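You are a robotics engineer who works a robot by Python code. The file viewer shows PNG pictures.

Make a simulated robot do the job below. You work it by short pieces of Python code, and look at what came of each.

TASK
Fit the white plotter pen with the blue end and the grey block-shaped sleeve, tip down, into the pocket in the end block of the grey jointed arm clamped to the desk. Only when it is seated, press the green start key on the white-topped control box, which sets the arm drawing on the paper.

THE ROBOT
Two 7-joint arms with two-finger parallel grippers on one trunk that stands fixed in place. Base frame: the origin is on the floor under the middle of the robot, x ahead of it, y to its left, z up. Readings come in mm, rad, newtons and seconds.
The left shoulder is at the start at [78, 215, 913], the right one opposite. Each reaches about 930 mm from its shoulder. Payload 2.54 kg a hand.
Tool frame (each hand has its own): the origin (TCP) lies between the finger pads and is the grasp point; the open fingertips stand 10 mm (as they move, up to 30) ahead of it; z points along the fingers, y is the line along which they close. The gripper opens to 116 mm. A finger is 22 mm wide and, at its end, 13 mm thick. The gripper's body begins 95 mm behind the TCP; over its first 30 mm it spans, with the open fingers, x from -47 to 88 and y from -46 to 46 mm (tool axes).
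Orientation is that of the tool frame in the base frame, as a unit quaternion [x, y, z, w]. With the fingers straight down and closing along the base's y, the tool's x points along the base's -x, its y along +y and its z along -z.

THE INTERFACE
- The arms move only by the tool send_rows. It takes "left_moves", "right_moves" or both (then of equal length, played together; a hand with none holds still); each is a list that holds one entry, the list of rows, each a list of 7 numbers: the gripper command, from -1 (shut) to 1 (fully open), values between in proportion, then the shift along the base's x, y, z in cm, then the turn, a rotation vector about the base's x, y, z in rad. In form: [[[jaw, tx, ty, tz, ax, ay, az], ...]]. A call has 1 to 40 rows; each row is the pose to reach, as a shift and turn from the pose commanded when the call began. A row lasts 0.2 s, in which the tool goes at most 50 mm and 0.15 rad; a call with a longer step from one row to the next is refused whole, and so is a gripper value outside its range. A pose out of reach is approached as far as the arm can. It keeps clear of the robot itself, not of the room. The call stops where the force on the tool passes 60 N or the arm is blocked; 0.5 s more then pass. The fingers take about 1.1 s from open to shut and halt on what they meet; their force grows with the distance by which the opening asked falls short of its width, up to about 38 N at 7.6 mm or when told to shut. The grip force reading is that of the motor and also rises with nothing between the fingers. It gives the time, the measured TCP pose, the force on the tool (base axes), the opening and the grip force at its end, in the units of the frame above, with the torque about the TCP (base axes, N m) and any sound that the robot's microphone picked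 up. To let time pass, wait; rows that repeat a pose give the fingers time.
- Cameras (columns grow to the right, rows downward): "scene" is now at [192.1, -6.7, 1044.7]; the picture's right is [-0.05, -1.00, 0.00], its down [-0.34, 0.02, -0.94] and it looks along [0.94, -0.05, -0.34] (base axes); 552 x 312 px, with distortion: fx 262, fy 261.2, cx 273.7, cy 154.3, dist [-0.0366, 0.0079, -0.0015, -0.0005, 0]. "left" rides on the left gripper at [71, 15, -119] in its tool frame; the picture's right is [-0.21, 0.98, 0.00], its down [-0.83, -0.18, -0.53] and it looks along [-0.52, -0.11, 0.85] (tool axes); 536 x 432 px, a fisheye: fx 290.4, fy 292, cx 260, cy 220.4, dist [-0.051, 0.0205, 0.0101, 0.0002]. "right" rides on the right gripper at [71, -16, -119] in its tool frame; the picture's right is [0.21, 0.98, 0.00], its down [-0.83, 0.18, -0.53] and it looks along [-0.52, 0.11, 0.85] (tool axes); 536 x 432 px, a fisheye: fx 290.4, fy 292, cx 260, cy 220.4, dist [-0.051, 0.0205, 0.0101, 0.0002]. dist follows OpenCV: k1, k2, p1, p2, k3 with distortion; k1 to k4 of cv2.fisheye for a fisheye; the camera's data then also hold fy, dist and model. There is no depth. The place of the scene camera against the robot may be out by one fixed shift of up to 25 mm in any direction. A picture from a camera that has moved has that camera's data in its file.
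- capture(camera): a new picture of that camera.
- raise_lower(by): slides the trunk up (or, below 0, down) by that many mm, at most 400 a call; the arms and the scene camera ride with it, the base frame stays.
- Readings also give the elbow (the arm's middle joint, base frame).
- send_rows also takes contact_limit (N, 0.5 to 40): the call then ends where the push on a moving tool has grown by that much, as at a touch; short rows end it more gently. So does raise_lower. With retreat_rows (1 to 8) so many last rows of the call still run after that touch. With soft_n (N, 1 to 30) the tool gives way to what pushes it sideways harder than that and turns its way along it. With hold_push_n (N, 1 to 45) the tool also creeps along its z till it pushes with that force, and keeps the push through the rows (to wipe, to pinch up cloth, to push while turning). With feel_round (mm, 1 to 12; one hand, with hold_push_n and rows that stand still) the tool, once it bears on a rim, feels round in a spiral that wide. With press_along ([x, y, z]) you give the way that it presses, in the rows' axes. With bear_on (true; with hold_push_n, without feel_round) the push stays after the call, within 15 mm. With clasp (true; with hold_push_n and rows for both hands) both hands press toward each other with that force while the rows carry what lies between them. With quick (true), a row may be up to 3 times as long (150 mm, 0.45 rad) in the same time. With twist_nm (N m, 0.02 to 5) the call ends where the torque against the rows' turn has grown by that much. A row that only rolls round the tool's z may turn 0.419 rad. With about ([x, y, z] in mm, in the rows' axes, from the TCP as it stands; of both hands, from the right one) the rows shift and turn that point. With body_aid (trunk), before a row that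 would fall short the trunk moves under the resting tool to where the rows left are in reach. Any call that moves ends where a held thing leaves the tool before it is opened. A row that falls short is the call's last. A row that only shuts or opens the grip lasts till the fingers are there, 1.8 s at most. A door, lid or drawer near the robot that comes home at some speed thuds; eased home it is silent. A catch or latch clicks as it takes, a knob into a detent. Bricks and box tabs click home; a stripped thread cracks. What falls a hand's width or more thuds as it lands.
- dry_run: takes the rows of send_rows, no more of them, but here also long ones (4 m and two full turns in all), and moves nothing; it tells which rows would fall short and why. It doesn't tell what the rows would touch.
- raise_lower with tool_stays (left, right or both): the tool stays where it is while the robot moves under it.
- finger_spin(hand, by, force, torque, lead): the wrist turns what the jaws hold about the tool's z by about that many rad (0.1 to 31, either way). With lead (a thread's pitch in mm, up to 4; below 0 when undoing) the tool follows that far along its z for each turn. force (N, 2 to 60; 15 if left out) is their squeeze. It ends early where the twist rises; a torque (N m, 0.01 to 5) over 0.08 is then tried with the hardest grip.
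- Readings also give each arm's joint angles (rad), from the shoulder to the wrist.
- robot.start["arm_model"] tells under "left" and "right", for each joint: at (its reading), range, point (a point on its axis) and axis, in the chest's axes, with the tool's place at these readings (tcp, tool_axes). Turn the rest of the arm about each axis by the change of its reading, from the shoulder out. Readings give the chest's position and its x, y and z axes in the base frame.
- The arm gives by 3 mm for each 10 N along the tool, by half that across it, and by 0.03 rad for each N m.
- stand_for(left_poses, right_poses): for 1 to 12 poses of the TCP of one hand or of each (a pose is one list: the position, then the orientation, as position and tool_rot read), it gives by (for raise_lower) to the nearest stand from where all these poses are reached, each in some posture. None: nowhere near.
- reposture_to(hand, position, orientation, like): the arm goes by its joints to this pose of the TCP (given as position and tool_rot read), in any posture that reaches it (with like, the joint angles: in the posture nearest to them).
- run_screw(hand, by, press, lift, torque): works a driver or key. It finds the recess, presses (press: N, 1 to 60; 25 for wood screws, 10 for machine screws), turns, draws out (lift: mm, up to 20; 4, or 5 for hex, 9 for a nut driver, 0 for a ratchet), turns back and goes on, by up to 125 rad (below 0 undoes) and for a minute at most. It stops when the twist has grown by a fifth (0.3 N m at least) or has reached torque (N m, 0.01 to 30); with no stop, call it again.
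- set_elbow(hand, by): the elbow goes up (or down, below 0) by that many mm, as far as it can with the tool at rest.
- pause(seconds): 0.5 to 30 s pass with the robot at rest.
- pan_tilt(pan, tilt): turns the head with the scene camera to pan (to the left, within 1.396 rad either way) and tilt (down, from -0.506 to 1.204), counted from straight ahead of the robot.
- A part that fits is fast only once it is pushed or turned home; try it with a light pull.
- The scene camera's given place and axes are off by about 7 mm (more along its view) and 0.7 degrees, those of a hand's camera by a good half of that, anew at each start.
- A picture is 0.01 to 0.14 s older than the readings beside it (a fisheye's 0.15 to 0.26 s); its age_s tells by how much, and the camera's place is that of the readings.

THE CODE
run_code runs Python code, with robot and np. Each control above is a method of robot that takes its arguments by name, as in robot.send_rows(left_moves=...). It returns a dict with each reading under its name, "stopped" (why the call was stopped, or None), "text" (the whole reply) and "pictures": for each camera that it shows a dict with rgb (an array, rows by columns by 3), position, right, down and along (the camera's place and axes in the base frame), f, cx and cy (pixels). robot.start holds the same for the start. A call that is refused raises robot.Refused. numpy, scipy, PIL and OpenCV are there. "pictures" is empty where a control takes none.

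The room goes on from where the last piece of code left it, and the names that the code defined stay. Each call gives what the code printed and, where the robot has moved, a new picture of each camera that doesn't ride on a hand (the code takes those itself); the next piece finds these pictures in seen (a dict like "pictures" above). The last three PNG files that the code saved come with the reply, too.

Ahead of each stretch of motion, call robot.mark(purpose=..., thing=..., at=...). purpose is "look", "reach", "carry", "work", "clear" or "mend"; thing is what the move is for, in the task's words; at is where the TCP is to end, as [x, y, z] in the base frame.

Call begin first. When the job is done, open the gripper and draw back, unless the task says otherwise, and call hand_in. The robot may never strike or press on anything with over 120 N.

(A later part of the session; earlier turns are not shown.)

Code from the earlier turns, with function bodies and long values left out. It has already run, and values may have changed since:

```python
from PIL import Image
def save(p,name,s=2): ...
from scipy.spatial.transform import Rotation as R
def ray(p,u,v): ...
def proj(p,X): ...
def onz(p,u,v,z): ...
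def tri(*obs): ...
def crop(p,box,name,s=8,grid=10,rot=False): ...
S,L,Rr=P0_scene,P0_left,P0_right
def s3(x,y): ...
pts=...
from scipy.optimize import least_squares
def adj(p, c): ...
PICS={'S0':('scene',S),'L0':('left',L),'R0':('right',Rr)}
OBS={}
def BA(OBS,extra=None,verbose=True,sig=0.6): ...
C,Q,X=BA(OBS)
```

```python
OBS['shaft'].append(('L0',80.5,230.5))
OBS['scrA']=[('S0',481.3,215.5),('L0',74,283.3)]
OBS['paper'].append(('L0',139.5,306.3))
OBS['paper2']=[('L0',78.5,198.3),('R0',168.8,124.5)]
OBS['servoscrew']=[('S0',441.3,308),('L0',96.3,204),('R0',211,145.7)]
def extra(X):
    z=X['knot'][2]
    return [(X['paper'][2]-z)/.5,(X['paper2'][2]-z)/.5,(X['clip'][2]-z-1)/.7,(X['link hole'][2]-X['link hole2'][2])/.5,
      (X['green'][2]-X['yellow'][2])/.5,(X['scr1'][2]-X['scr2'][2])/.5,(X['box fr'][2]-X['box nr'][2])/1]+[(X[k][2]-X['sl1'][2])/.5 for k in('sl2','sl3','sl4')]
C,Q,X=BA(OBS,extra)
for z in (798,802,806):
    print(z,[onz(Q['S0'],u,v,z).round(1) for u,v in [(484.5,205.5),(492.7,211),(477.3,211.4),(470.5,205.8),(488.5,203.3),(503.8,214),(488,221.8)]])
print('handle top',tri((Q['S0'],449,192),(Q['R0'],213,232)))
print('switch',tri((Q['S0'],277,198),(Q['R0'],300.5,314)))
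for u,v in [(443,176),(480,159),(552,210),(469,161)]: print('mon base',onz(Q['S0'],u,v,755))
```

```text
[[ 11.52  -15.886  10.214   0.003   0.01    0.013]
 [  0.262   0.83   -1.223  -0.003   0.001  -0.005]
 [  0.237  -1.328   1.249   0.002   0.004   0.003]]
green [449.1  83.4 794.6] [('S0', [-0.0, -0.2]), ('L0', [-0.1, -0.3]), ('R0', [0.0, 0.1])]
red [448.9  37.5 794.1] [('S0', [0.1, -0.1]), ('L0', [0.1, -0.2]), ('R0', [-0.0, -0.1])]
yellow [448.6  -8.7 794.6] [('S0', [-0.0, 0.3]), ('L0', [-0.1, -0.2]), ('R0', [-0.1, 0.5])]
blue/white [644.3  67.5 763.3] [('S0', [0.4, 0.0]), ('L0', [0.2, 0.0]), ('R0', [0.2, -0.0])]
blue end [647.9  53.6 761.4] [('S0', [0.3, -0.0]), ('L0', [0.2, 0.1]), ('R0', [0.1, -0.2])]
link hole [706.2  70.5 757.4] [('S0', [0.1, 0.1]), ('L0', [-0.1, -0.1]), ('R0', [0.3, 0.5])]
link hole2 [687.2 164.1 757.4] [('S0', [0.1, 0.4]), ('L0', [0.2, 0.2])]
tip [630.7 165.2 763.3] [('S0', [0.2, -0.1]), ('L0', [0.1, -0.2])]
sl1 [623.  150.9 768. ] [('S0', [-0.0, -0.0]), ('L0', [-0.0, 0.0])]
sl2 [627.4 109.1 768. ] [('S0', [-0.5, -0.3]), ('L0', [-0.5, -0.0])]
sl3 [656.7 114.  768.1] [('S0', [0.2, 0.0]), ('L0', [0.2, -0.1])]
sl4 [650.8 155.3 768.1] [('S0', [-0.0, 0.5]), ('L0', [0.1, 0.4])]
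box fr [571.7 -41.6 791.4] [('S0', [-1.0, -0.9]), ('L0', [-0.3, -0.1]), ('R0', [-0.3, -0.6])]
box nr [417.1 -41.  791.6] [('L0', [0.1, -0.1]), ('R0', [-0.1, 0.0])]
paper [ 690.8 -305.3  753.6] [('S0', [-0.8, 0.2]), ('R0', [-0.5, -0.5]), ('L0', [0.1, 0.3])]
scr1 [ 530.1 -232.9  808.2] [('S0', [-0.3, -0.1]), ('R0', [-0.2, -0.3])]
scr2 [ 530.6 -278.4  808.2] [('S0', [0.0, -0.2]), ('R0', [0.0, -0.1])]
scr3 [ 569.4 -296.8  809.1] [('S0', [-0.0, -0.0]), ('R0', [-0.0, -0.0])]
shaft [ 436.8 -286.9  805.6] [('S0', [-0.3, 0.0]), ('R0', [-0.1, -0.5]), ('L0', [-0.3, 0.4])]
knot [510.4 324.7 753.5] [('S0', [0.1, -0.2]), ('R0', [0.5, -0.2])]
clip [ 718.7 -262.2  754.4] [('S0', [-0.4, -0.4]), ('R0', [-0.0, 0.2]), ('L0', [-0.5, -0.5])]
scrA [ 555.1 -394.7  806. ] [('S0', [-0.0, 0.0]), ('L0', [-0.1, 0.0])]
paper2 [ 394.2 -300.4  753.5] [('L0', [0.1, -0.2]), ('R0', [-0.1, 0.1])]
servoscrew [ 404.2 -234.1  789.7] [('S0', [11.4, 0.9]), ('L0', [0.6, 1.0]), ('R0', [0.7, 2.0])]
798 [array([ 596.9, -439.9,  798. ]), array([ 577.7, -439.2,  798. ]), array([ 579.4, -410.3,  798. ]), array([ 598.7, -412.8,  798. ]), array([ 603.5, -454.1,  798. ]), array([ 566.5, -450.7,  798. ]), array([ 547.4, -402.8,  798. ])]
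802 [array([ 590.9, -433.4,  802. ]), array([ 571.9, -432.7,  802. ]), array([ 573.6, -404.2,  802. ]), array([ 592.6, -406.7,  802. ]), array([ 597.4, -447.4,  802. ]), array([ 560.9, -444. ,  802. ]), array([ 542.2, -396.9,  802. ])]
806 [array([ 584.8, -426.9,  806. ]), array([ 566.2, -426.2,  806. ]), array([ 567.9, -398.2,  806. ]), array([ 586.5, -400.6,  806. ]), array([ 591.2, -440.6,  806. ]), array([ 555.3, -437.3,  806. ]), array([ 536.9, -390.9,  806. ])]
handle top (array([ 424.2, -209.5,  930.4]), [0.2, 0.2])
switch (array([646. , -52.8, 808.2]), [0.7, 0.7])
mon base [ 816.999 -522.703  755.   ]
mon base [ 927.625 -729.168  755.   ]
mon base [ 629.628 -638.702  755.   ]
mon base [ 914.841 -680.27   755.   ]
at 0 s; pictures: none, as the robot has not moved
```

```python
def pose(r,h): return np.array(r[h+'_position'],float),R.from_quat(r[h+'_tool_rot'])
def totool(r,h,Xw):
    p,q=pose(r,h); return q.inv().apply(np.array(Xw)-p)
def toolray(r,h,pic,u,v):
    p,q=pose(r,h);o,d=ray(pic,u,v);return q.inv().apply(o-p),q.inv().apply(d)
def ontool(r,h,pic,u,v,ax,val):
    o,d=toolray(r,h,pic,u,v);return o+d*(val-o[ax])/d[ax]
st=robot.start
for uv in [(145.5,176.5),(145,214),(126,196),(128,236)]:
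    print(uv,ontool(st,'right',Q['R0'],*uv,1,-58))
for uv in [(365.5,221),(351.5,251),(382,246),(364,277)]:
    print(uv,ontool(st,'right',Q['R0'],*uv,1,58))
d=X['tip']-X['blue end'];print(np.linalg.norm(d),d/np.linalg.norm(d))
d[2]=0;d/=np.linalg.norm(d)
a=np.radians(45)
def grasp_rot(d,a):
    z=d*np.sin(a)+np.array([0,0,-np.cos(a)]);x=d*np.cos(a)+np.array([0,0,np.sin(a)]);y=np.cross(z,x)
    return R.from_matrix(np.stack([x,y,z],1))
Rg=grasp_rot(d,a)
Rins=R.from_matrix(np.stack([[-np.sin(a),0,-np.cos(a)],[0,1,0],[np.cos(a),0,-np.sin(a)]],1))
g=np.array([641,72,785.]); ins=np.array([568,-419,850.])
print(robot.stand_for(right_poses=[list(g)+list(Rg.as_quat()),list(ins)+list(Rins.as_quat())])['text'])
p0,q0=pose(st,'right')
def row(j,p,q,p0,q0): return [float(j)]+list(map(float,(np.array(p)-p0)/10))+list(map(float,(q*q0.inv()).as_rotvec()))
r=robot.dry_run(right_moves=[[row(0,g+[0,-40,80],Rg,p0,q0),row(0,g,Rg,p0,q0),row(0,g+[0,0,150],Rg,p0,q0),row(0,[600,-300,950],Rins,p0,q0),row(0,ins+[0,0,80],Rins,p0,q0),row(0,ins,Rins,p0,q0)]])
print(r)
```

```text
(145.5, 176.5) [ 11.238 -58.      0.   ]
(145, 214) [-10.001 -58.      0.462]
(126, 196) [ 13.553 -58.    -24.114]
(128, 236) [ -6.626 -58.    -23.634]
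(365.5, 221) [ 5.476 58.     9.029]
(351.5, 251) [-15.634  58.      9.026]
(382, 246) [  7.282  58.    -16.141]
(364, 277) [-13.827  58.    -15.275]
112.91753406950478 [-0.152  0.988  0.017]
by: 0.0
{'stopped': None, 'text': 'every row is in reach', 'every row is in reach': '', 'pictures': {}}
at 0 s; pictures: scene
```

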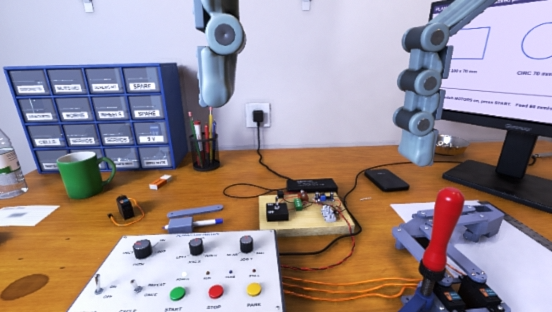

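```python
crop(P0_right,(50,160,170,320),'a.png',7)
crop(P0_right,(340,205,450,365),'b.png',7)
im1=crop(P0_left,(70,205,170,365),'c.png',6);im2=crop(P0_left,(360,165,460,325),'c.png',6)
im=Image.new('RGB',(1200,960));im.paste(im1,(0,0));im.paste(im2,(600,0));im.save('c.png')
```

```text
at 0 s; pictures: a.png, b.png, c.png
```

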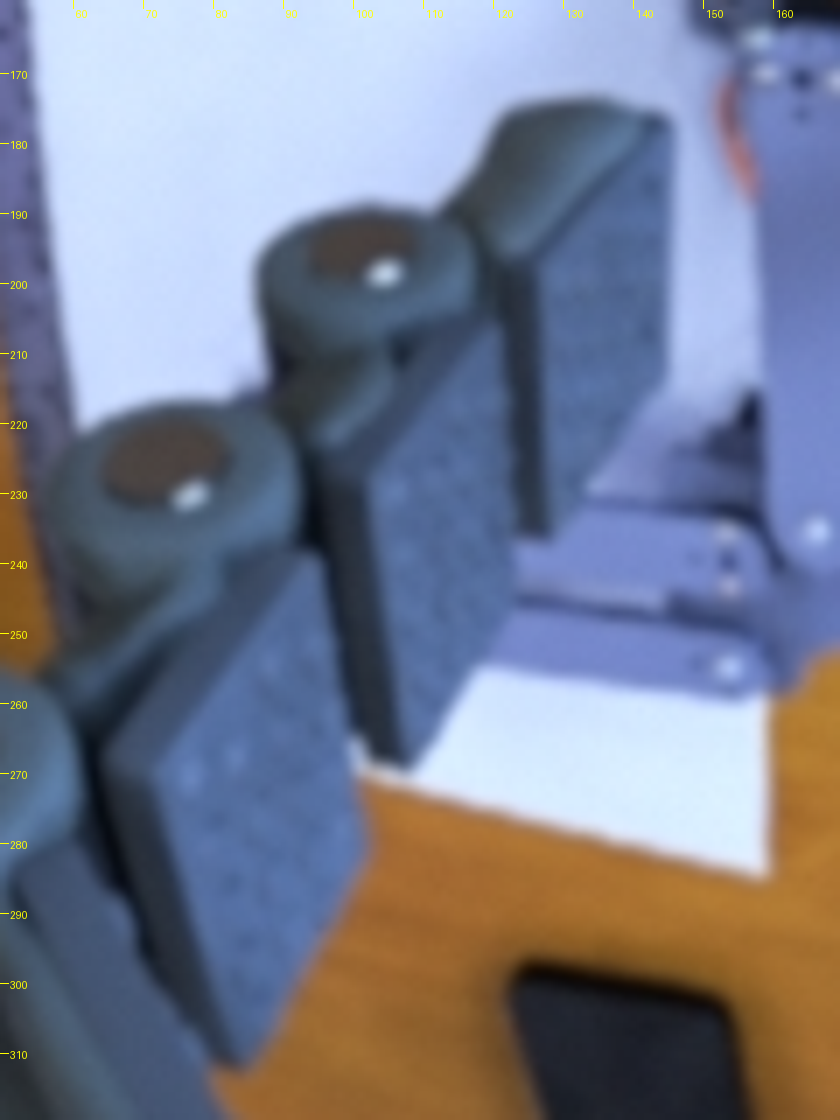

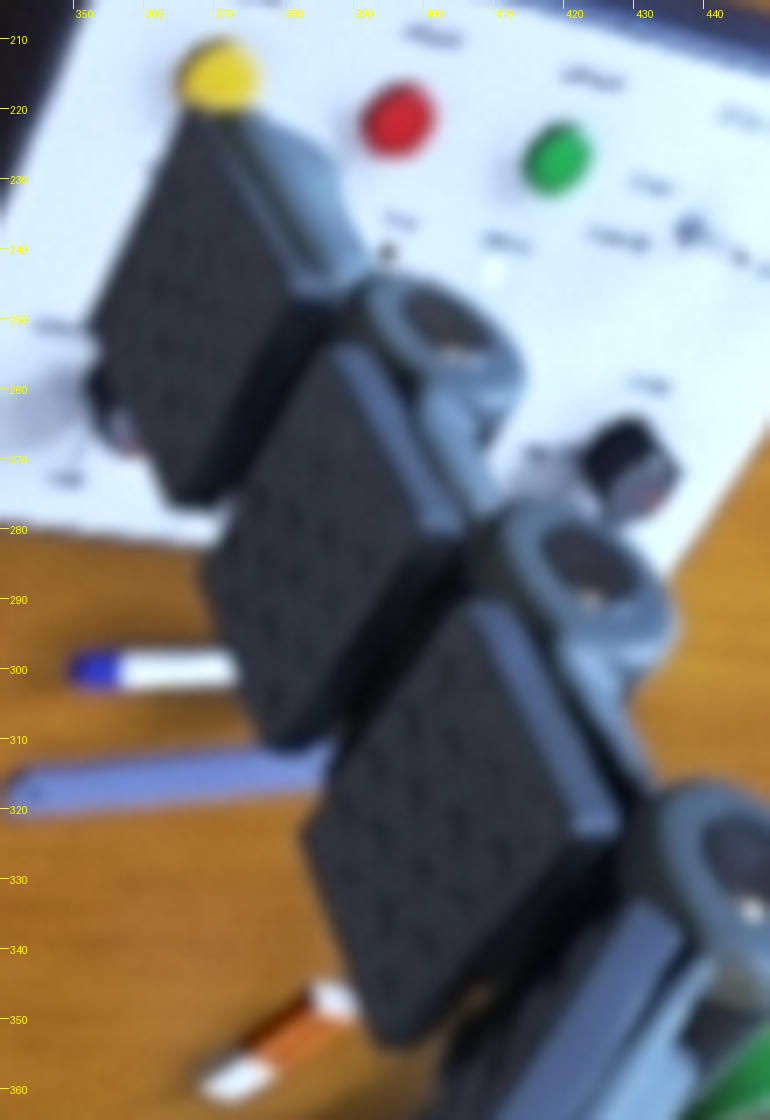

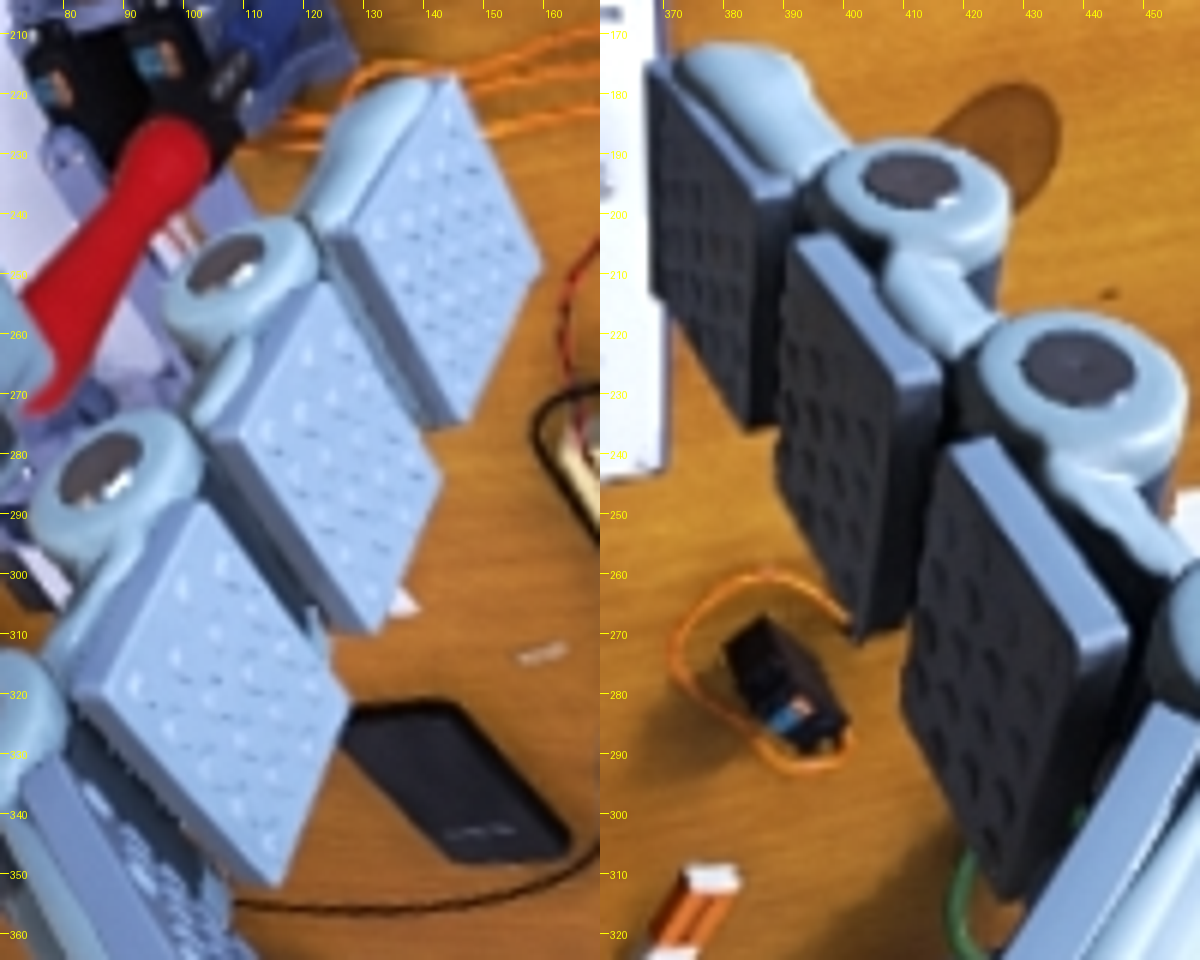

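```python
# pad corners: (pic, side y, xsign, level, u, v); levels: 0 tip,1 pad1 back,2 pad2 front,3 pad2 back,4 pad3 front,5 pad3 back
PAD=[('R0',-1,1,0,145.7,176.3),('R0',-1,-1,0,145,214.5),('R0',-1,1,1,126,196.3),('R0',-1,-1,1,128.3,236.3),
('R0',-1,1,3,102,227.5),('R0',-1,-1,3,108.3,269.7),('R0',-1,1,4,95.3,238.3),('R0',-1,-1,4,102.5,280.5),('R0',-1,1,5,72,269.5),('R0',-1,-1,5,84.7,312.3),
('R0',1,1,0,365.7,220),('R0',1,-1,0,351.7,251),('R0',1,1,1,381.5,247.3),('R0',1,-1,1,363.7,277.3),('R0',1,1,2,386.3,254),('R0',1,-1,2,367.5,285),('R0',1,1,3,400,281),('R0',1,-1,3,377.5,312),('R0',1,1,4,406,291),('R0',1,-1,4,382.3,323.5),('R0',1,1,5,422,323.5),('R0',1,-1,5,393.5,354.3),
('L0',-1,1,0,144.7,216.8),('L0',-1,-1,0,160,248.7),('L0',-1,1,1,128.3,244),('L0',-1,-1,1,147.3,275.3),('L0',-1,1,2,124,251.5),('L0',-1,-1,2,143.3,283.7),('L0',-1,1,3,109.3,277.3),('L0',-1,-1,3,132.5,310),('L0',-1,1,4,103.3,288.3),('L0',-1,-1,4,128,321.5),('L0',-1,1,5,86.7,320.3),('L0',-1,-1,5,116,352.3),
('L0',1,1,0,366.7,174.5),('L0',1,-1,0,367.5,213.7),('L0',1,1,1,385.5,197),('L0',1,-1,1,383.7,236.3),('L0',1,1,2,391.7,204.3),('L0',1,1,3,409,228.7),('L0',1,-1,3,402.3,271.3),('L0',1,1,4,417.5,239),('L0',1,-1,4,409.3,282),('L0',1,1,5,439.7,272.7)]
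STATE={'R0':(st,'right'),'L0':(st,'left')}
del OBS['servoscrew']
def BA(OBS,extra=None,verbose=True,sig=0.6,PAD=PAD):
    names=list(OBS)
    X0=np.array([tri(*[(PICS[n][1],u,v) for n,u,v in OBS[k]])[0] for k in names])
    pn=list(PICS)
    ci={'scene':0,'left':1,'right':2}
    n0=18+6*len(pn)
    def unpack(x):
        return x[:18].reshape(3,6),x[18:n0].reshape(-1,6),x[n0+8:].reshape(-1,3),x[n0:n0+8]
    def pics(C,D): return {n:adj(PICS[n][1],C[ci[PICS[n][0]]]+D[i]) for i,n in enumerate(pn)}
    def padres(Q,G):
        r=[]
        for n,sy,sx,lv,u,v in PAD:
            p,q=pose(*STATE[n]); r.append(proj(Q[n],p+q.apply([sx*G[6],sy*G[7],G[lv]]))[0]-[u,v])
        return np.array(r)
    def res(x):
        C,D,X,G=unpack(x);Q=pics(C,D);r=[]
        for k,Xk in zip(names,X):
            for n,u,v in OBS[k]:
                r+=list((proj(Q[n],Xk)[0]-[u,v])/sig)
        r+=list(C[0]/[15,15,15,.01,.01,.01])
        for i in (1,2): r+=list(C[i]/[2.5,2.5,3,.005,.005,.005])
        r+=list((D/[.4,.4,.4,.002,.002,.002]).ravel())
        r+=list(padres(Q,G).ravel()/1.0)+[(G[7]-58)/.5]
        if extra: r+=list(extra(dict(zip(names,X))))
        return np.array(r)
    x0=np.r_[np.zeros(n0),[8,-18,-24,-44,-50,-70,11,58],X0.ravel()]
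    xs=np.r_[np.tile([1,1,1,.002,.002,.002],3+len(pn)),np.ones(X0.size+8)]
    s=least_squares(res,x0,x_scale=xs,loss='soft_l1',f_scale=1.5)
    C,D,X,G=unpack(s.x);Q=pics(C,D)
    if verbose:
        print(C,G,'pad rms',padres(Q,G).std())
        for k,Xk in zip(names,X):
            print(k,Xk.round(1),[(n,(proj(Q[n],Xk)[0]-[u,v]).round(1).tolist()) for n,u,v in OBS[k]])
    return C,Q,dict(zip(names,X))
C,Q,X=BA(OBS,extra)
for n in('L0','R0'):
    print(n,totool(*STATE[n],PICS[n][1]['position']),totool(*STATE[n],Q[n]['position']))
```

```text
[[  8.36  -13.622  10.691  -0.003   0.01    0.01 ]
 [  1.631   0.478  -1.228   0.005   0.001  -0.006]
 [  2.381  -0.603   1.506   0.012   0.004   0.001]] [  4.907 -18.085 -24.3   -41.83  -48.37  -65.303  10.226  58.012] pad rms 0.8987147539764164
green [445.7  85.5 792.1] [('S0', [-0.1, -0.2]), ('L0', [-0.2, -0.3]), ('R0', [-0.1, 0.2])]
red [445.6  39.7 791.6] [('S0', [0.1, -0.1]), ('L0', [0.1, -0.2]), ('R0', [-0.0, 0.0])]
yellow [445.4  -6.4 792.1] [('S0', [0.1, 0.3]), ('L0', [0.0, -0.2]), ('R0', [-0.0, 0.6])]
blue/white [640.7  70.  758.9] [('S0', [0.3, 0.0]), ('L0', [0.2, -0.1]), ('R0', [0.1, 0.1])]
blue end [644.3  56.  757.1] [('S0', [0.3, -0.0]), ('L0', [0.2, -0.0]), ('R0', [0.1, -0.0])]
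link hole [702.8  73.1 752.3] [('S0', [0.1, 0.2]), ('L0', [-0.1, -0.2]), ('R0', [0.2, 0.6])]
link hole2 [684.1 166.6 752.3] [('S0', [0.0, 0.3]), ('L0', [0.1, 0.2])]
tip [629.2 168.1 757.3] [('S0', [0.1, -0.1]), ('L0', [0.1, -0.2])]
sl1 [621.1 153.7 762.5] [('S0', [-0.0, -0.0]), ('L0', [-0.0, 0.0])]
sl2 [625.5 111.8 762.4] [('S0', [-0.4, -0.2]), ('L0', [-0.5, -0.0])]
sl3 [654.5 116.7 762.5] [('S0', [0.2, 0.0]), ('L0', [0.2, -0.1])]
sl4 [648.7 158.  762.5] [('S0', [-0.0, 0.5]), ('L0', [0.0, 0.4])]
box fr [568.1 -39.2 788.5] [('S0', [-0.7, -1.0]), ('L0', [-0.4, -0.1]), ('R0', [-0.2, -0.6])]
box nr [414.  -38.9 788.8] [('L0', [0.2, -0.1]), ('R0', [-0.2, -0.0])]
paper [ 687.3 -302.5  749.9] [('S0', [-0.5, 0.3]), ('R0', [-0.3, -0.5]), ('L0', [0.0, 0.6])]
scr1 [ 529.4 -231.   803.6] [('S0', [-0.2, 0.0]), ('R0', [-0.1, -0.1])]
scr2 [ 530.1 -276.8  803.5] [('S0', [0.2, -0.0]), ('R0', [0.1, 0.1])]
scr3 [ 569.2 -295.3  804.2] [('S0', [0.1, 0.1]), ('R0', [0.0, 0.1])]
shaft [ 435.6 -285.4  802. ] [('S0', [0.2, 0.2]), ('R0', [0.2, -0.2]), ('L0', [0.2, 0.9])]
knot [506.2 325.4 749.8] [('S0', [0.0, -0.1]), ('R0', [0.0, -0.1])]
clip [ 714.8 -259.3  750.7] [('S0', [-0.1, -0.3]), ('R0', [0.2, 0.1]), ('L0', [-0.5, -0.2])]
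scrA [ 549.1 -387.1  806. ] [('S0', [0.0, -0.0]), ('L0', [0.0, -0.0])]
paper2 [ 391.7 -299.7  749.9] [('L0', [0.1, -0.1]), ('R0', [-0.1, -0.0])]
L0 [  70.7     16.167 -116.733] [  70.589   17.852 -118.049]
R0 [  71.367  -16.743 -120.8  ] [  71.605  -14.306 -119.172]
at 0 s; pictures: none, as the robot has not moved
```

```python
from scipy.spatial.transform import Slerp
from scipy.interpolate import CubicSpline, PchipInterpolator
CMD={h:[*pose(st,h),1.0] for h in('left','right')}
CMD['right'][1]=R.from_quat([0,1,0,0]);CMD['left'][1]=R.from_quat([0,1,0,0])
def jaw(mm): return -1+2*mm/116
def traj(h,wps,vmax=42,wmax=0.13,n=None):
    """wps: list of (pos,rot,jaw); smooth eased path from the commanded pose"""
    p0,q0,j0=CMD[h]
    P=np.array([p0]+[w[0] for w in wps],float);Qs=R.concatenate([q0]+[w[1] for w in wps]);J=[j0]+[w[2] for w in wps]
    seg=[max(np.linalg.norm(P[i+1]-P[i])/vmax,(Qs[i+1]*Qs[i].inv()).magnitude()/wmax,1e-3) for i in range(len(wps))]
    T=np.r_[0,np.cumsum(seg)]
    fp=PchipInterpolator(T,P);fr=PchipInterpolator(T,(Qs*q0.inv()).as_rotvec())
    n=n or int(np.ceil(T[-1]))+2
    while True:
        v=np.minimum(1,np.minimum(np.arange(1,n+1),np.arange(n,0,-1))/3.0);s=np.cumsum(v)/v.sum()*T[-1]
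        pp=fp(s);rr=fr(s);RR=R.from_rotvec(np.r_[[[0,0,0]],rr])
        if np.linalg.norm(np.diff(np.r_[[p0],pp],axis=0),axis=1).max()<49 and (RR[1:]*RR[:-1].inv()).magnitude().max()<0.147: break
        n+=1
    return [[float(np.clip(np.interp(si,T,J),-1,1))]+list(map(float,(p-p0)/10))+list(map(float,r)) for si,p,r in zip(s,pp,rr)]
LAST={}
def go(h,wps,vmax=42,wmax=0.13,n=None,**kw):
    rows=traj(h,wps,vmax,wmax,n)
    r=robot.send_rows(**{h+'_moves':[rows]},**kw)
    if r['stopped']: CMD[h]=[*pose(r,h),wps[-1][2]]
    else: CMD[h]=[np.array(wps[-1][0],float),wps[-1][1],wps[-1][2]]
    LAST['r']=r
    print(len(rows),'rows; stopped',r['stopped']);show(r,h)
    return r
def show(r,h):
    print({k:v for k,v in r.items() if k.startswith(h) or k in('time_s','chest position') or 'sound' in k or 'hear' in k})
    p,q=pose(r,h);print('err',p-CMD[h][0],(q*CMD[h][1].inv()).as_rotvec())
def snap(name,cam):
    p=robot.capture(camera=cam)['pictures'][cam];PICS[name]=(cam,p)
    if cam!='scene': STATE[name]=(LAST['r'],cam)
    return p
def cor(name): return adj(PICS[name][1],C[{'scene':0,'left':1,'right':2}[PICS[name][0]]])
d=X['tip']-X['blue end'];d[2]=0;d/=np.linalg.norm(d)
Rg=grasp_rot(d,a)
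pre=np.array([645,42,858.])
q0=CMD['right'][1]
mid=Slerp([0,1],R.concatenate([q0,Rg]))(0.55)
wps=[([545,-70,995],mid,jaw(60)),(pre,Rg,jaw(36))]
rows=traj('right',wps);print(np.array(rows).round(2))
print(robot.dry_run(right_moves=[rows])['text'])
robot.mark(purpose='reach',thing='white plotter pen',at=list(map(float,pre)))
r=go('right',wps)
print(r['text'])
p=snap('R1','right');save(p,'a.png',2)
snap('S1','scene');save(snap('L1','left'),'b.png',2)
```

```text
[[  0.95   1.01   0.48  -0.     0.01   0.02  -0.03]
 [  0.86   2.98   1.46  -0.01   0.04   0.05  -0.1 ]
 [  0.73   5.83   2.98  -0.04   0.09   0.1   -0.21]
 [  0.59   8.56   4.54  -0.1    0.13   0.15  -0.31]
 [  0.46  11.15   6.15  -0.17   0.17   0.2   -0.42]
 [  0.32  13.59   7.81  -0.27   0.22   0.25  -0.52]
 [  0.19  15.89   9.5   -0.39   0.26   0.3   -0.63]
 [  0.05  18.03  11.23  -0.53   0.3    0.35  -0.73]
 [ -0.03  20.04  13.    -1.07   0.35   0.4   -0.84]
 [ -0.1   21.94  14.84  -2.58   0.39   0.45  -0.94]
 [ -0.17  23.73  16.73  -4.86   0.43   0.49  -1.04]
 [ -0.24  25.4   18.67  -7.7    0.48   0.54  -1.15]
 [ -0.31  26.94  20.66 -10.9    0.52   0.59  -1.25]
 [ -0.36  27.89  22.01 -13.13   0.55   0.63  -1.32]
 [ -0.38  28.34  22.69 -14.25   0.56   0.64  -1.36]]
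every row is in reach
15 rows; stopped None
{'time_s': 3.9, 'right_position': [647.0, 40.0, 857.3], 'right_tool_rot': [0.608, 0.695, 0.252, -0.289], 'right_wrist_force': [0.1, 0.0, -0.8], 'right_ft_torque': [-0.01, 0.01, 0.02], 'right_opening': 40.5, 'right_gripper_force': 0.0, 'right_joint angles': [1.861, 0.386, -1.775, 1.11, -0.599, 1.21, -1.121], 'right_elbow': [396.8, -330.1, 1004.0], "right joints allow a turn about the tool's z of": [4.538, -2.094], 'chest position': [48.3, -1.2, 914.2]}
err [ 2.  -2.  -0.7] [ 0.002  0.001 -0.   ]
time_s: 3.9
left_position: [327.6, 65.5, 1047.8]
left_tool_rot: [0.0, 1.0, -0.001, 0.0]
left_wrist_force: [0.5, 0.3, 0.2]
left_ft_torque: [0.01, 0.02, -0.02]
left_opening: 115.9
left_gripper_force: 0.0
left_joint angles: [2.274, 0.503, -1.232, 1.768, -0.749, 2.007, -1.567]
left_elbow: [314.3, 364.8, 1124.3]
right_position: [647.0, 40.0, 857.3]
right_tool_rot: [0.608, 0.695, 0.252, -0.289]
right_wrist_force: [0.1, 0.0, -0.8]
right_ft_torque: [-0.01, 0.01, 0.02]
right_opening: 40.5
right_gripper_force: 0.0
right_joint angles: [1.861, 0.386, -1.775, 1.11, -0.599, 1.21, -1.121]
right_elbow: [396.8, -330.1, 1004.0]
right joints allow a turn about the tool's z of: [4.538, -2.094]
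trunk travel left (down, up): [-150.0, 139.0]
chest position: [48.3, -1.2, 914.2]
chest axes: [[1.0, 0.0, 0.0], [0.0, 1.0, 0.0], [0.0, 0.0, 1.0]]
head pan, tilt: [-0.054, 0.351]
at 4 s; pictures: scene, a.png, b.png
```

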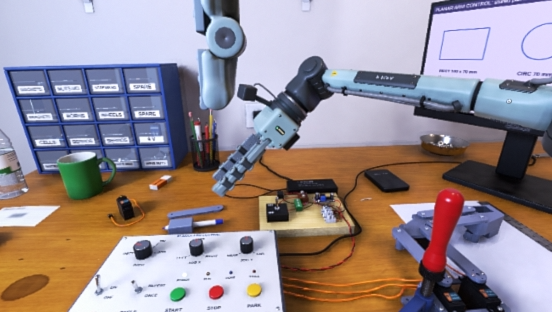

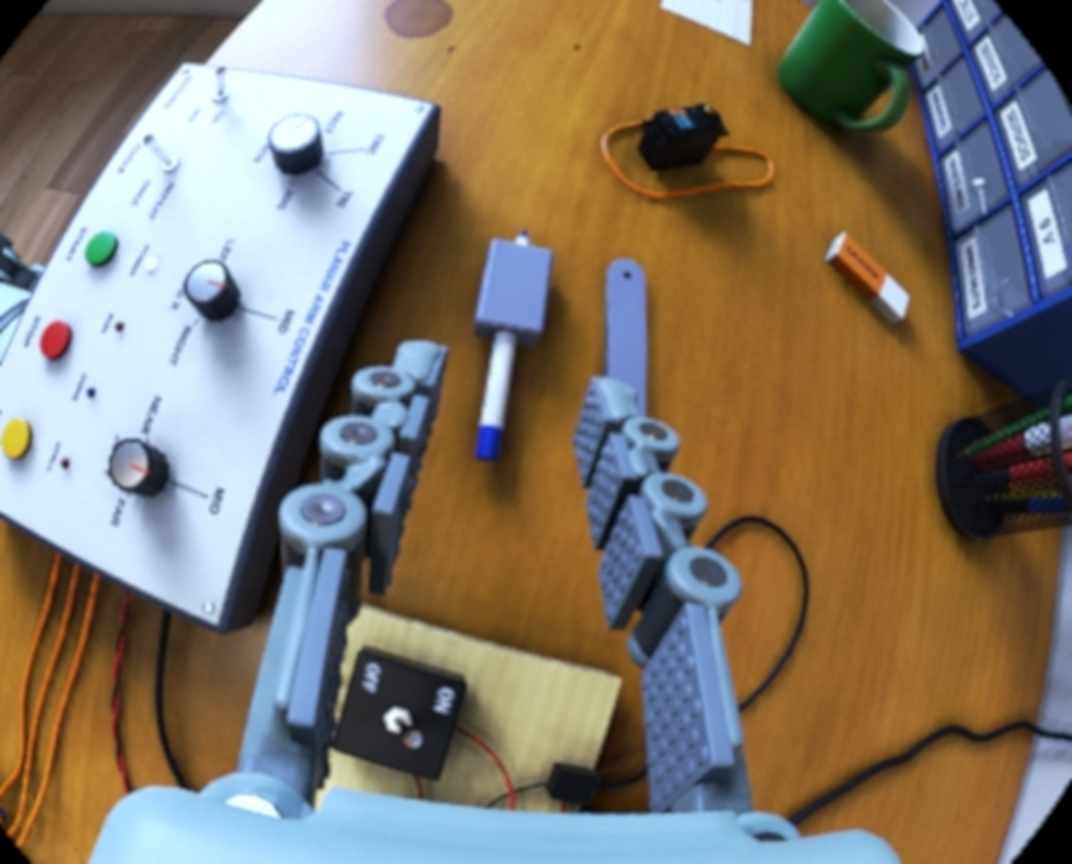

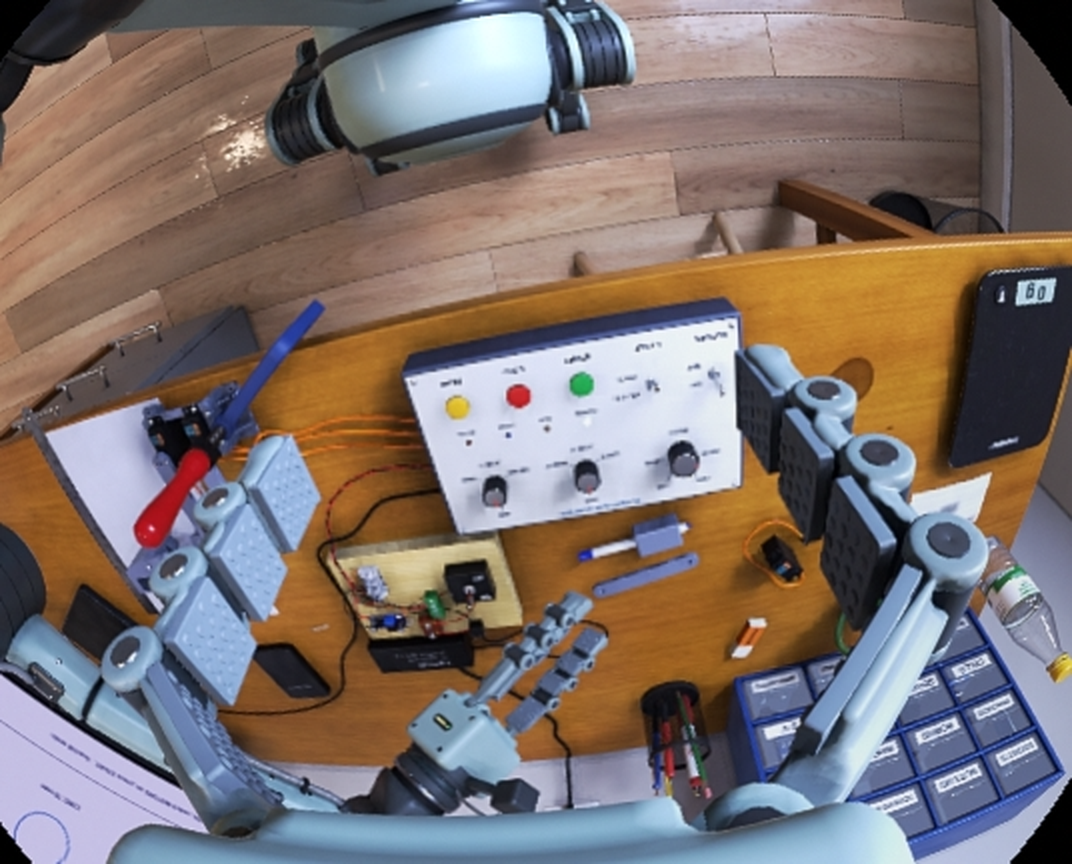

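```python
rc=robot.capture(camera='right');print(rc['text'])
p=rc['pictures']['right'];print(p['position'],PICS['R1'][1]['position'])
PICS['R1']=('right',p)
print(totool(r,'right',p['position']))
crop(p,(215,105,335,240),'a.png',8,5)
crop(p,(170,160,350,320),'b.png',6)
crop(p,(0,20,230,330),'c.png',4)
```

```text
taken
[635.4   3.4 994. ] [635.4   3.4 994. ]
[  72.306  -16.536 -121.076]
at 4 s; pictures: a.png, b.png, c.png
```

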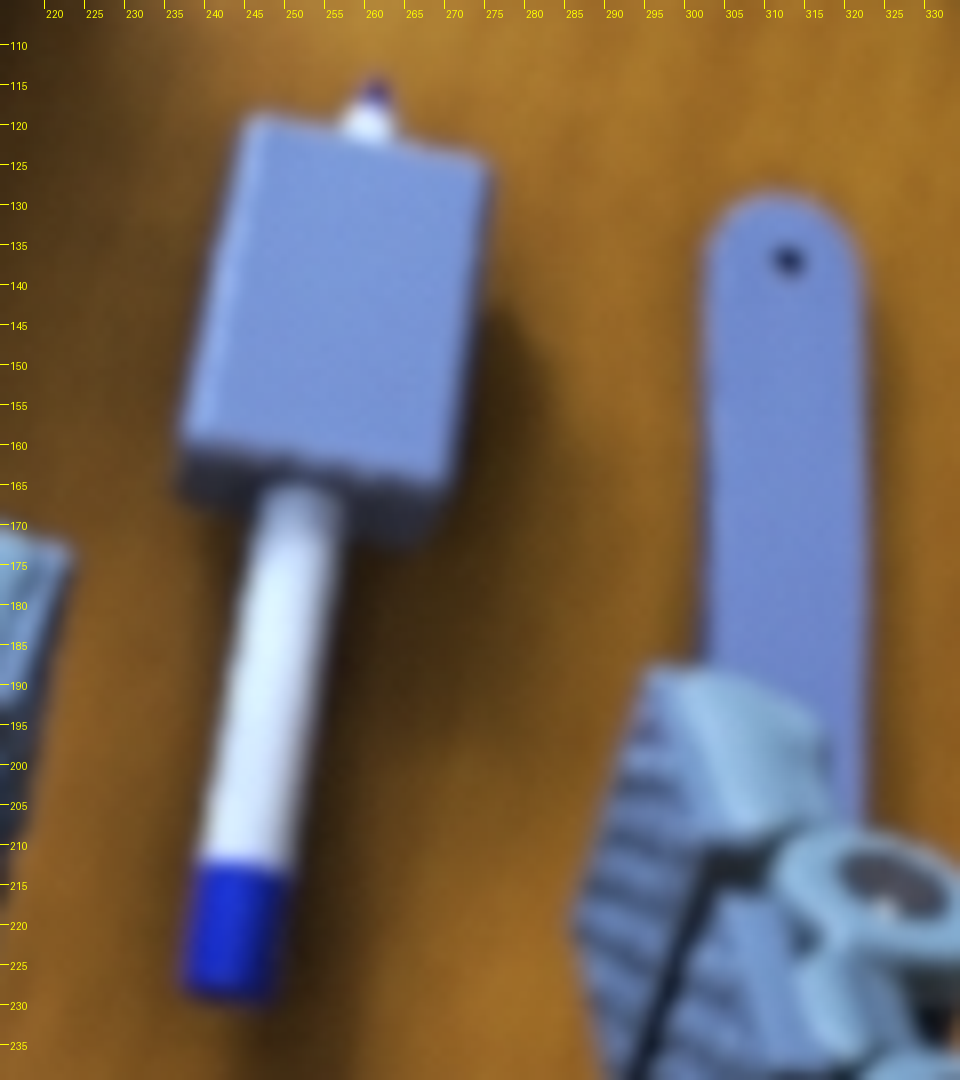

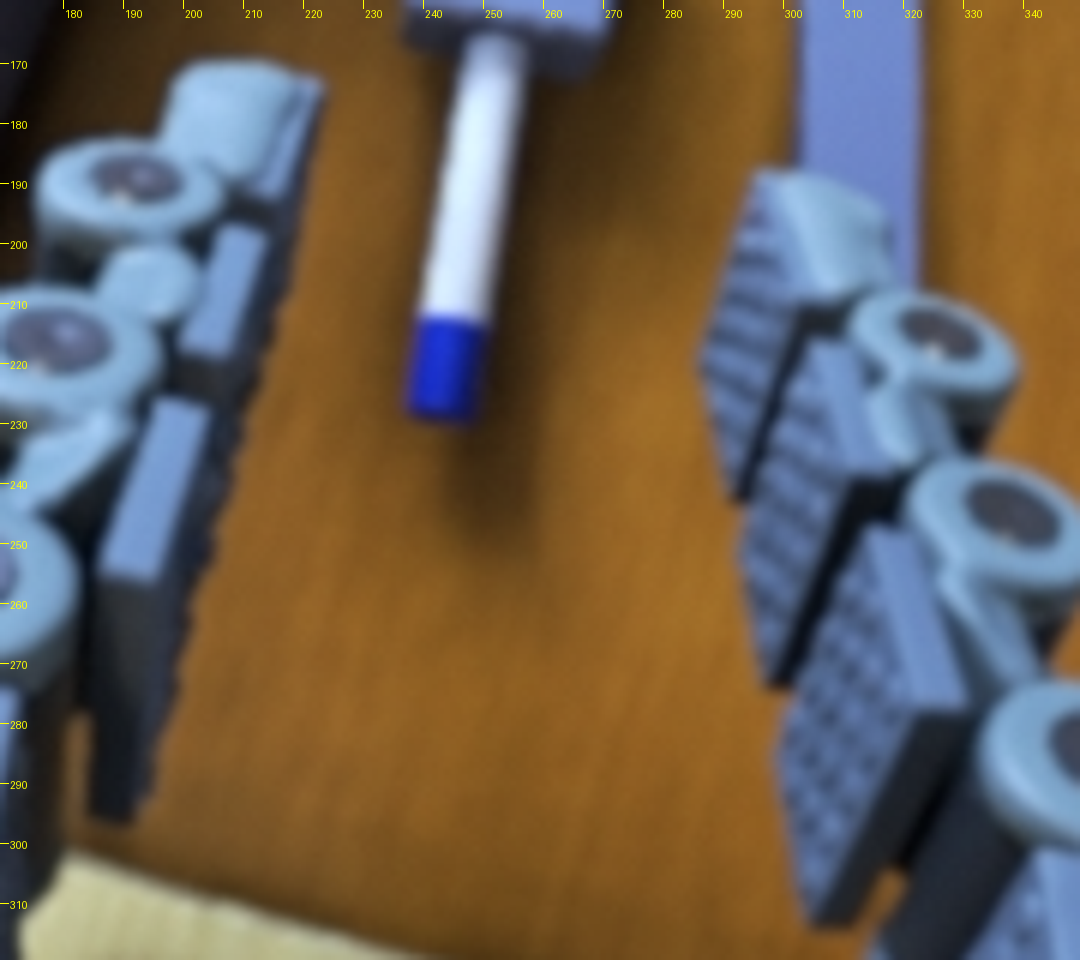

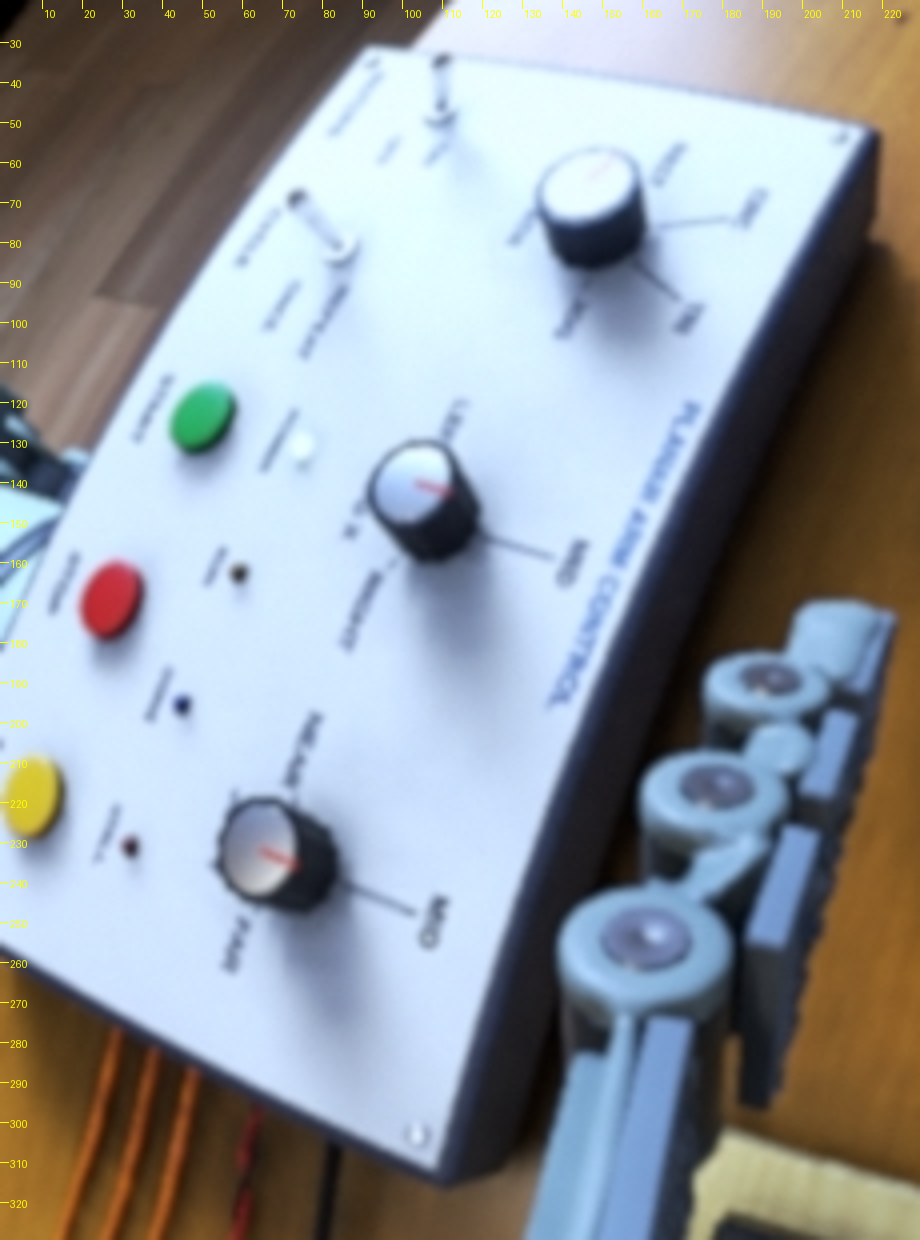

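```python
for k,u,v in [('green',50,123.5),('red',27.2,169.3),('yellow',7.5,218),('blue/white',244.5,212.8),('blue end',242.6,229.2),('link hole2',313,137),('tip',261.7,114.3),
  ('sl1',245.3,118.2),('sl2',237,159.8),('sl3',270.6,165),('sl4',275.7,124.3),('box fr',109,312),('knot',209.5,8)]:
    OBS[k].append(('R1',u,v))
OBS['led1']=[('L0',272.8,213.8),('R1',59.2,162.6),('R0',395,240.5),('S0',207.5,272.5)]
OBS['led2']=[('L0',253.6,216.9),('R1',45,195.5),('S0',230.3,271.5)]
OBS['led3']=[('L0',233.8,220.8),('R1',32,231),('S0',253.8,270.3)]
OBS['k2']=[('R1',225.5,24),('R0',459.5,270.3),('S0',20.3,258.5)]
OBS['k3']=[('R1',288,23.3),('R0',453,295.7),('S0',67.3,238.7)]
def extra(X):
    z=X['knot'][2]
    return [(X[k][2]-z)/.5 for k in('paper','paper2','k2','k3')]+[(X['clip'][2]-z-1)/.7,(X['link hole'][2]-X['link hole2'][2])/.5,
      (X['green'][2]-X['yellow'][2])/.5,(X['scr1'][2]-X['scr2'][2])/.5,(X['box fr'][2]-X['box nr'][2])/1]+[(X[k][2]-X['sl1'][2])/.5 for k in('sl2','sl3','sl4')]
C,Q,X=BA(OBS,extra)
for op in (36,38,40.5):
    print(op,[ontool(r,'right',Q['R1'],u,v,1,op/2).round(1) for u,v in[(295.5,187.8),(285.5,219.5),(302.3,210.5),(291.5,243),(322,278),(304.5,314)]])
print([ontool(r,'right',Q['R1'],u,v,0,10.2).round(1) for u,v in[(295.5,187.8),(223.7,172.5),(302.3,210.5),(322,278),(196,256)]])
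```

```text
[[  9.893 -12.39   11.473  -0.002   0.007   0.012]
 [  1.428  -0.793   0.427   0.003   0.002  -0.006]
 [  2.411  -2.143   3.296   0.008   0.004   0.002]] [  6.61  -16.221 -22.447 -39.888 -46.421 -63.314  10.245  57.997] pad rms 0.941675572939664
green [446.9  85.8 790.5] [('S0', [-0.2, -0.1]), ('L0', [-0.2, -0.2]), ('R0', [-0.1, 0.1]), ('R1', [0.0, -0.0])]
red [446.7  39.7 790.1] [('S0', [0.1, -0.0]), ('L0', [-0.1, -0.0]), ('R0', [-0.2, -0.1]), ('R1', [0.1, -0.2])]
yellow [446.6  -6.2 790.5] [('S0', [-0.1, 0.4]), ('L0', [0.0, -0.0]), ('R0', [-0.1, 0.5]), ('R1', [-0.1, 0.0])]
blue/white [643.2  70.5 756.9] [('S0', [0.5, 0.1]), ('L0', [0.3, 0.2]), ('R0', [-0.1, -0.0]), ('R1', [-0.0, -0.1])]
blue end [645.8  56.7 755.9] [('S0', [0.3, -0.0]), ('L0', [0.4, 0.1]), ('R0', [0.3, -0.1]), ('R1', [-0.0, 0.1])]
link hole [704.2  73.6 751.5] [('S0', [0.2, 0.2]), ('L0', [-0.1, -0.1]), ('R0', [0.3, 0.5])]
link hole2 [685.3 167.4 751.5] [('S0', [0.1, 0.4]), ('L0', [0.2, 0.3]), ('R1', [-0.0, 0.0])]
tip [630.1 169.  756.9] [('S0', [0.0, -0.2]), ('L0', [0.4, 0.0]), ('R1', [-0.1, 0.2])]
sl1 [617.6 153.5 764.9] [('S0', [-0.6, 0.1]), ('L0', [-0.1, -0.5]), ('R1', [0.1, 0.4])]
sl2 [623.3 111.  764.7] [('S0', [-0.3, -0.6]), ('L0', [-1.0, 0.0]), ('R1', [-0.0, -0.2])]
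sl3 [652.2 116.2 764.8] [('S0', [0.3, -0.2]), ('L0', [-0.1, -0.0]), ('R1', [-0.0, -0.2])]
sl4 [645.8 157.7 765. ] [('S0', [-0.3, 0.3]), ('L0', [-0.1, 0.2]), ('R1', [0.0, 0.1])]
box fr [568.7 -38.8 787.5] [('S0', [-0.8, -0.9]), ('L0', [-0.4, -0.1]), ('R0', [0.1, -0.8]), ('R1', [0.1, 0.1])]
box nr [414.9 -38.7 787.6] [('L0', [0.1, -0.0]), ('R0', [-0.1, -0.0])]
paper [ 691.2 -303.5  746.5] [('S0', [-0.5, 0.4]), ('R0', [-0.5, -0.6]), ('L0', [0.3, 0.7])]
scr1 [ 530.5 -230.9  802. ] [('S0', [-0.2, 0.0]), ('R0', [-0.1, -0.1])]
scr2 [ 531.2 -276.7  801.9] [('S0', [0.2, -0.0]), ('R0', [0.1, 0.1])]
scr3 [ 570.7 -295.4  802.3] [('S0', [0.1, 0.1]), ('R0', [0.1, 0.1])]
shaft [ 436.5 -285.2  800.3] [('S0', [0.2, 0.2]), ('R0', [0.2, -0.1]), ('L0', [0.1, 0.9])]
knot [510.8 330.9 746.4] [('S0', [-0.3, -0.6]), ('R0', [0.1, 0.5]), ('R1', [-0.5, 0.2])]
clip [ 718.9 -260.   747.3] [('S0', [-0.1, -0.2]), ('R0', [0.1, 0.0]), ('L0', [-0.2, -0.1])]
scrA [ 550.7 -387.1  804. ] [('S0', [0.0, -0.0]), ('L0', [0.1, -0.0])]
paper2 [ 393.3 -300.   746.4] [('L0', [0.4, -0.2]), ('R0', [-0.2, 0.0])]
led1 [478.9  54.6 788.8] [('L0', [0.1, -0.2]), ('R1', [-0.0, -0.1]), ('R0', [-0.3, -0.2]), ('S0', [0.1, -0.2])]
led2 [478.7  24.7 788.4] [('L0', [-0.1, -0.0]), ('R1', [0.1, -0.1]), ('S0', [0.1, -0.0])]
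led3 [478.8  -6.5 788.5] [('L0', [-0.2, -0.2]), ('R1', [0.1, -0.2]), ('S0', [0.2, -0.2])]
k2 [544.9 304.9 746.4] [('R1', [0.3, -0.9]), ('R0', [1.3, 0.2]), ('S0', [38.2, 9.4])]
k3 [620.  340.7 746.4] [('R1', [-0.2, 0.6]), ('R0', [0.0, 0.3]), ('S0', [-0.4, -0.2])]
36 [array([14.7, 18. , 16.9]), array([-5.3, 18. , 17.9]), array([15.5, 18. , -7.6]), array([-2.3, 18. , -7.7]), array([ 17.3,  18. , -52.4]), array([ -0.3,  18. , -52.5])]
38 [array([12.9, 19. , 21.1]), array([-7.8, 19. , 22.1]), array([13.7, 19. , -4.2]), array([-4.7, 19. , -4.4]), array([ 15.6,  19. , -50.4]), array([ -2.6,  19. , -50.5])]
40.5 [array([10.6, 20.2, 26.3]), array([-10.8,  20.2,  27.3]), array([11.5, 20.2,  0. ]), array([-7.6, 20.2, -0.1]), array([ 13.5,  20.2, -47.9]), array([ -5.4,  20.2, -47.9])]
[array([10.2, 20.5, 27.3]), array([ 10.2, -19.8,  29. ]), array([10.2, 21. ,  2.4]), array([ 10.2,  22.1, -44.2]), array([ 10.2, -21.8, -43.1])]
at 4 s; pictures: none, as the robot has not moved
```

```python
OBS['k2']=OBS['k2'][:2]
C,Q,X=BA(OBS,extra,verbose=False)
s_top=(X['sl2']+X['sl3'])/2;s_bot=(X['sl1']+X['sl4'])/2
print(s_top,s_bot,X['tip'],X['blue end'],X['blue/white'],X['knot'])
d=X['tip']-X['blue end'];d[2]=0;d/=np.linalg.norm(d);print(d,(s_bot-s_top)/np.linalg.norm(s_bot-s_top))
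Rg=grasp_rot(d,a)
axp=X['blue end']+d*((s_top-X['blue end'])@d)
g=axp-d*44;g[2]=777.5;print('g',g)
robot.mark(purpose='reach',thing='white plotter pen',at=list(map(float,g)))
r=robot.set_elbow(hand='right',by=60);show(r,'right')
r=go('right',[(g+[0,0,24],Rg,jaw(32))],vmax=22)
p=snap('R2','right');save(p,'a.png',2)
crop(snap('S2','scene'),(150,100,370,250),'b.png',6)
```

```text
[637.709 113.557 764.698] [631.722 155.513 764.895] [630.126 168.953 756.849] [645.89   56.748 755.868] [643.283  70.532 756.836] [510.757 331.115 746.106]
[-0.139  0.99   0.   ] [-0.141  0.99   0.005]
g [644.026  70.012 777.5  ]
{'time_s': 5.0, 'right_position': [647.2, 39.9, 857.4], 'right_tool_rot': [0.608, 0.694, 0.253, -0.29], 'right_wrist_force': [-0.8, -0.2, -0.6], 'right_ft_torque': [0.01, 0.01, 0.04], 'right_opening': 36.5, 'right_gripper_force': 0.2, 'right_joint angles': [2.056, 0.309, -2.168, 1.107, -0.192, 1.134, -1.323], 'right_elbow': [383.3, -307.1, 1058.7], 'chest position': [47.5, 1.0, 912.3]}
err [ 2.2 -2.1 -0.6] [ 0.005  0.002 -0.001]
5 rows; stopped None
{'time_s': 6.3, 'right_position': [645.6, 70.6, 801.7], 'right_tool_rot': [0.608, 0.694, 0.252, -0.29], 'right_wrist_force': [-0.1, 0.5, -0.3], 'right_ft_torque': [0.03, 0.02, -0.01], 'right_opening': 32.6, 'right_gripper_force': 0.0, 'right_joint angles': [1.977, 0.26, -2.18, 1.127, -0.195, 1.025, -1.351], 'right_elbow': [397.0, -287.6, 1036.5], "right joints allow a turn about the tool's z of": [4.538, -1.92], 'chest position': [47.5, 0.9, 912.1]}
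err [1.574 0.588 0.2  ] [ 0.003  0.003 -0.006]
at 6 s; pictures: scene, a.png, b.png
```

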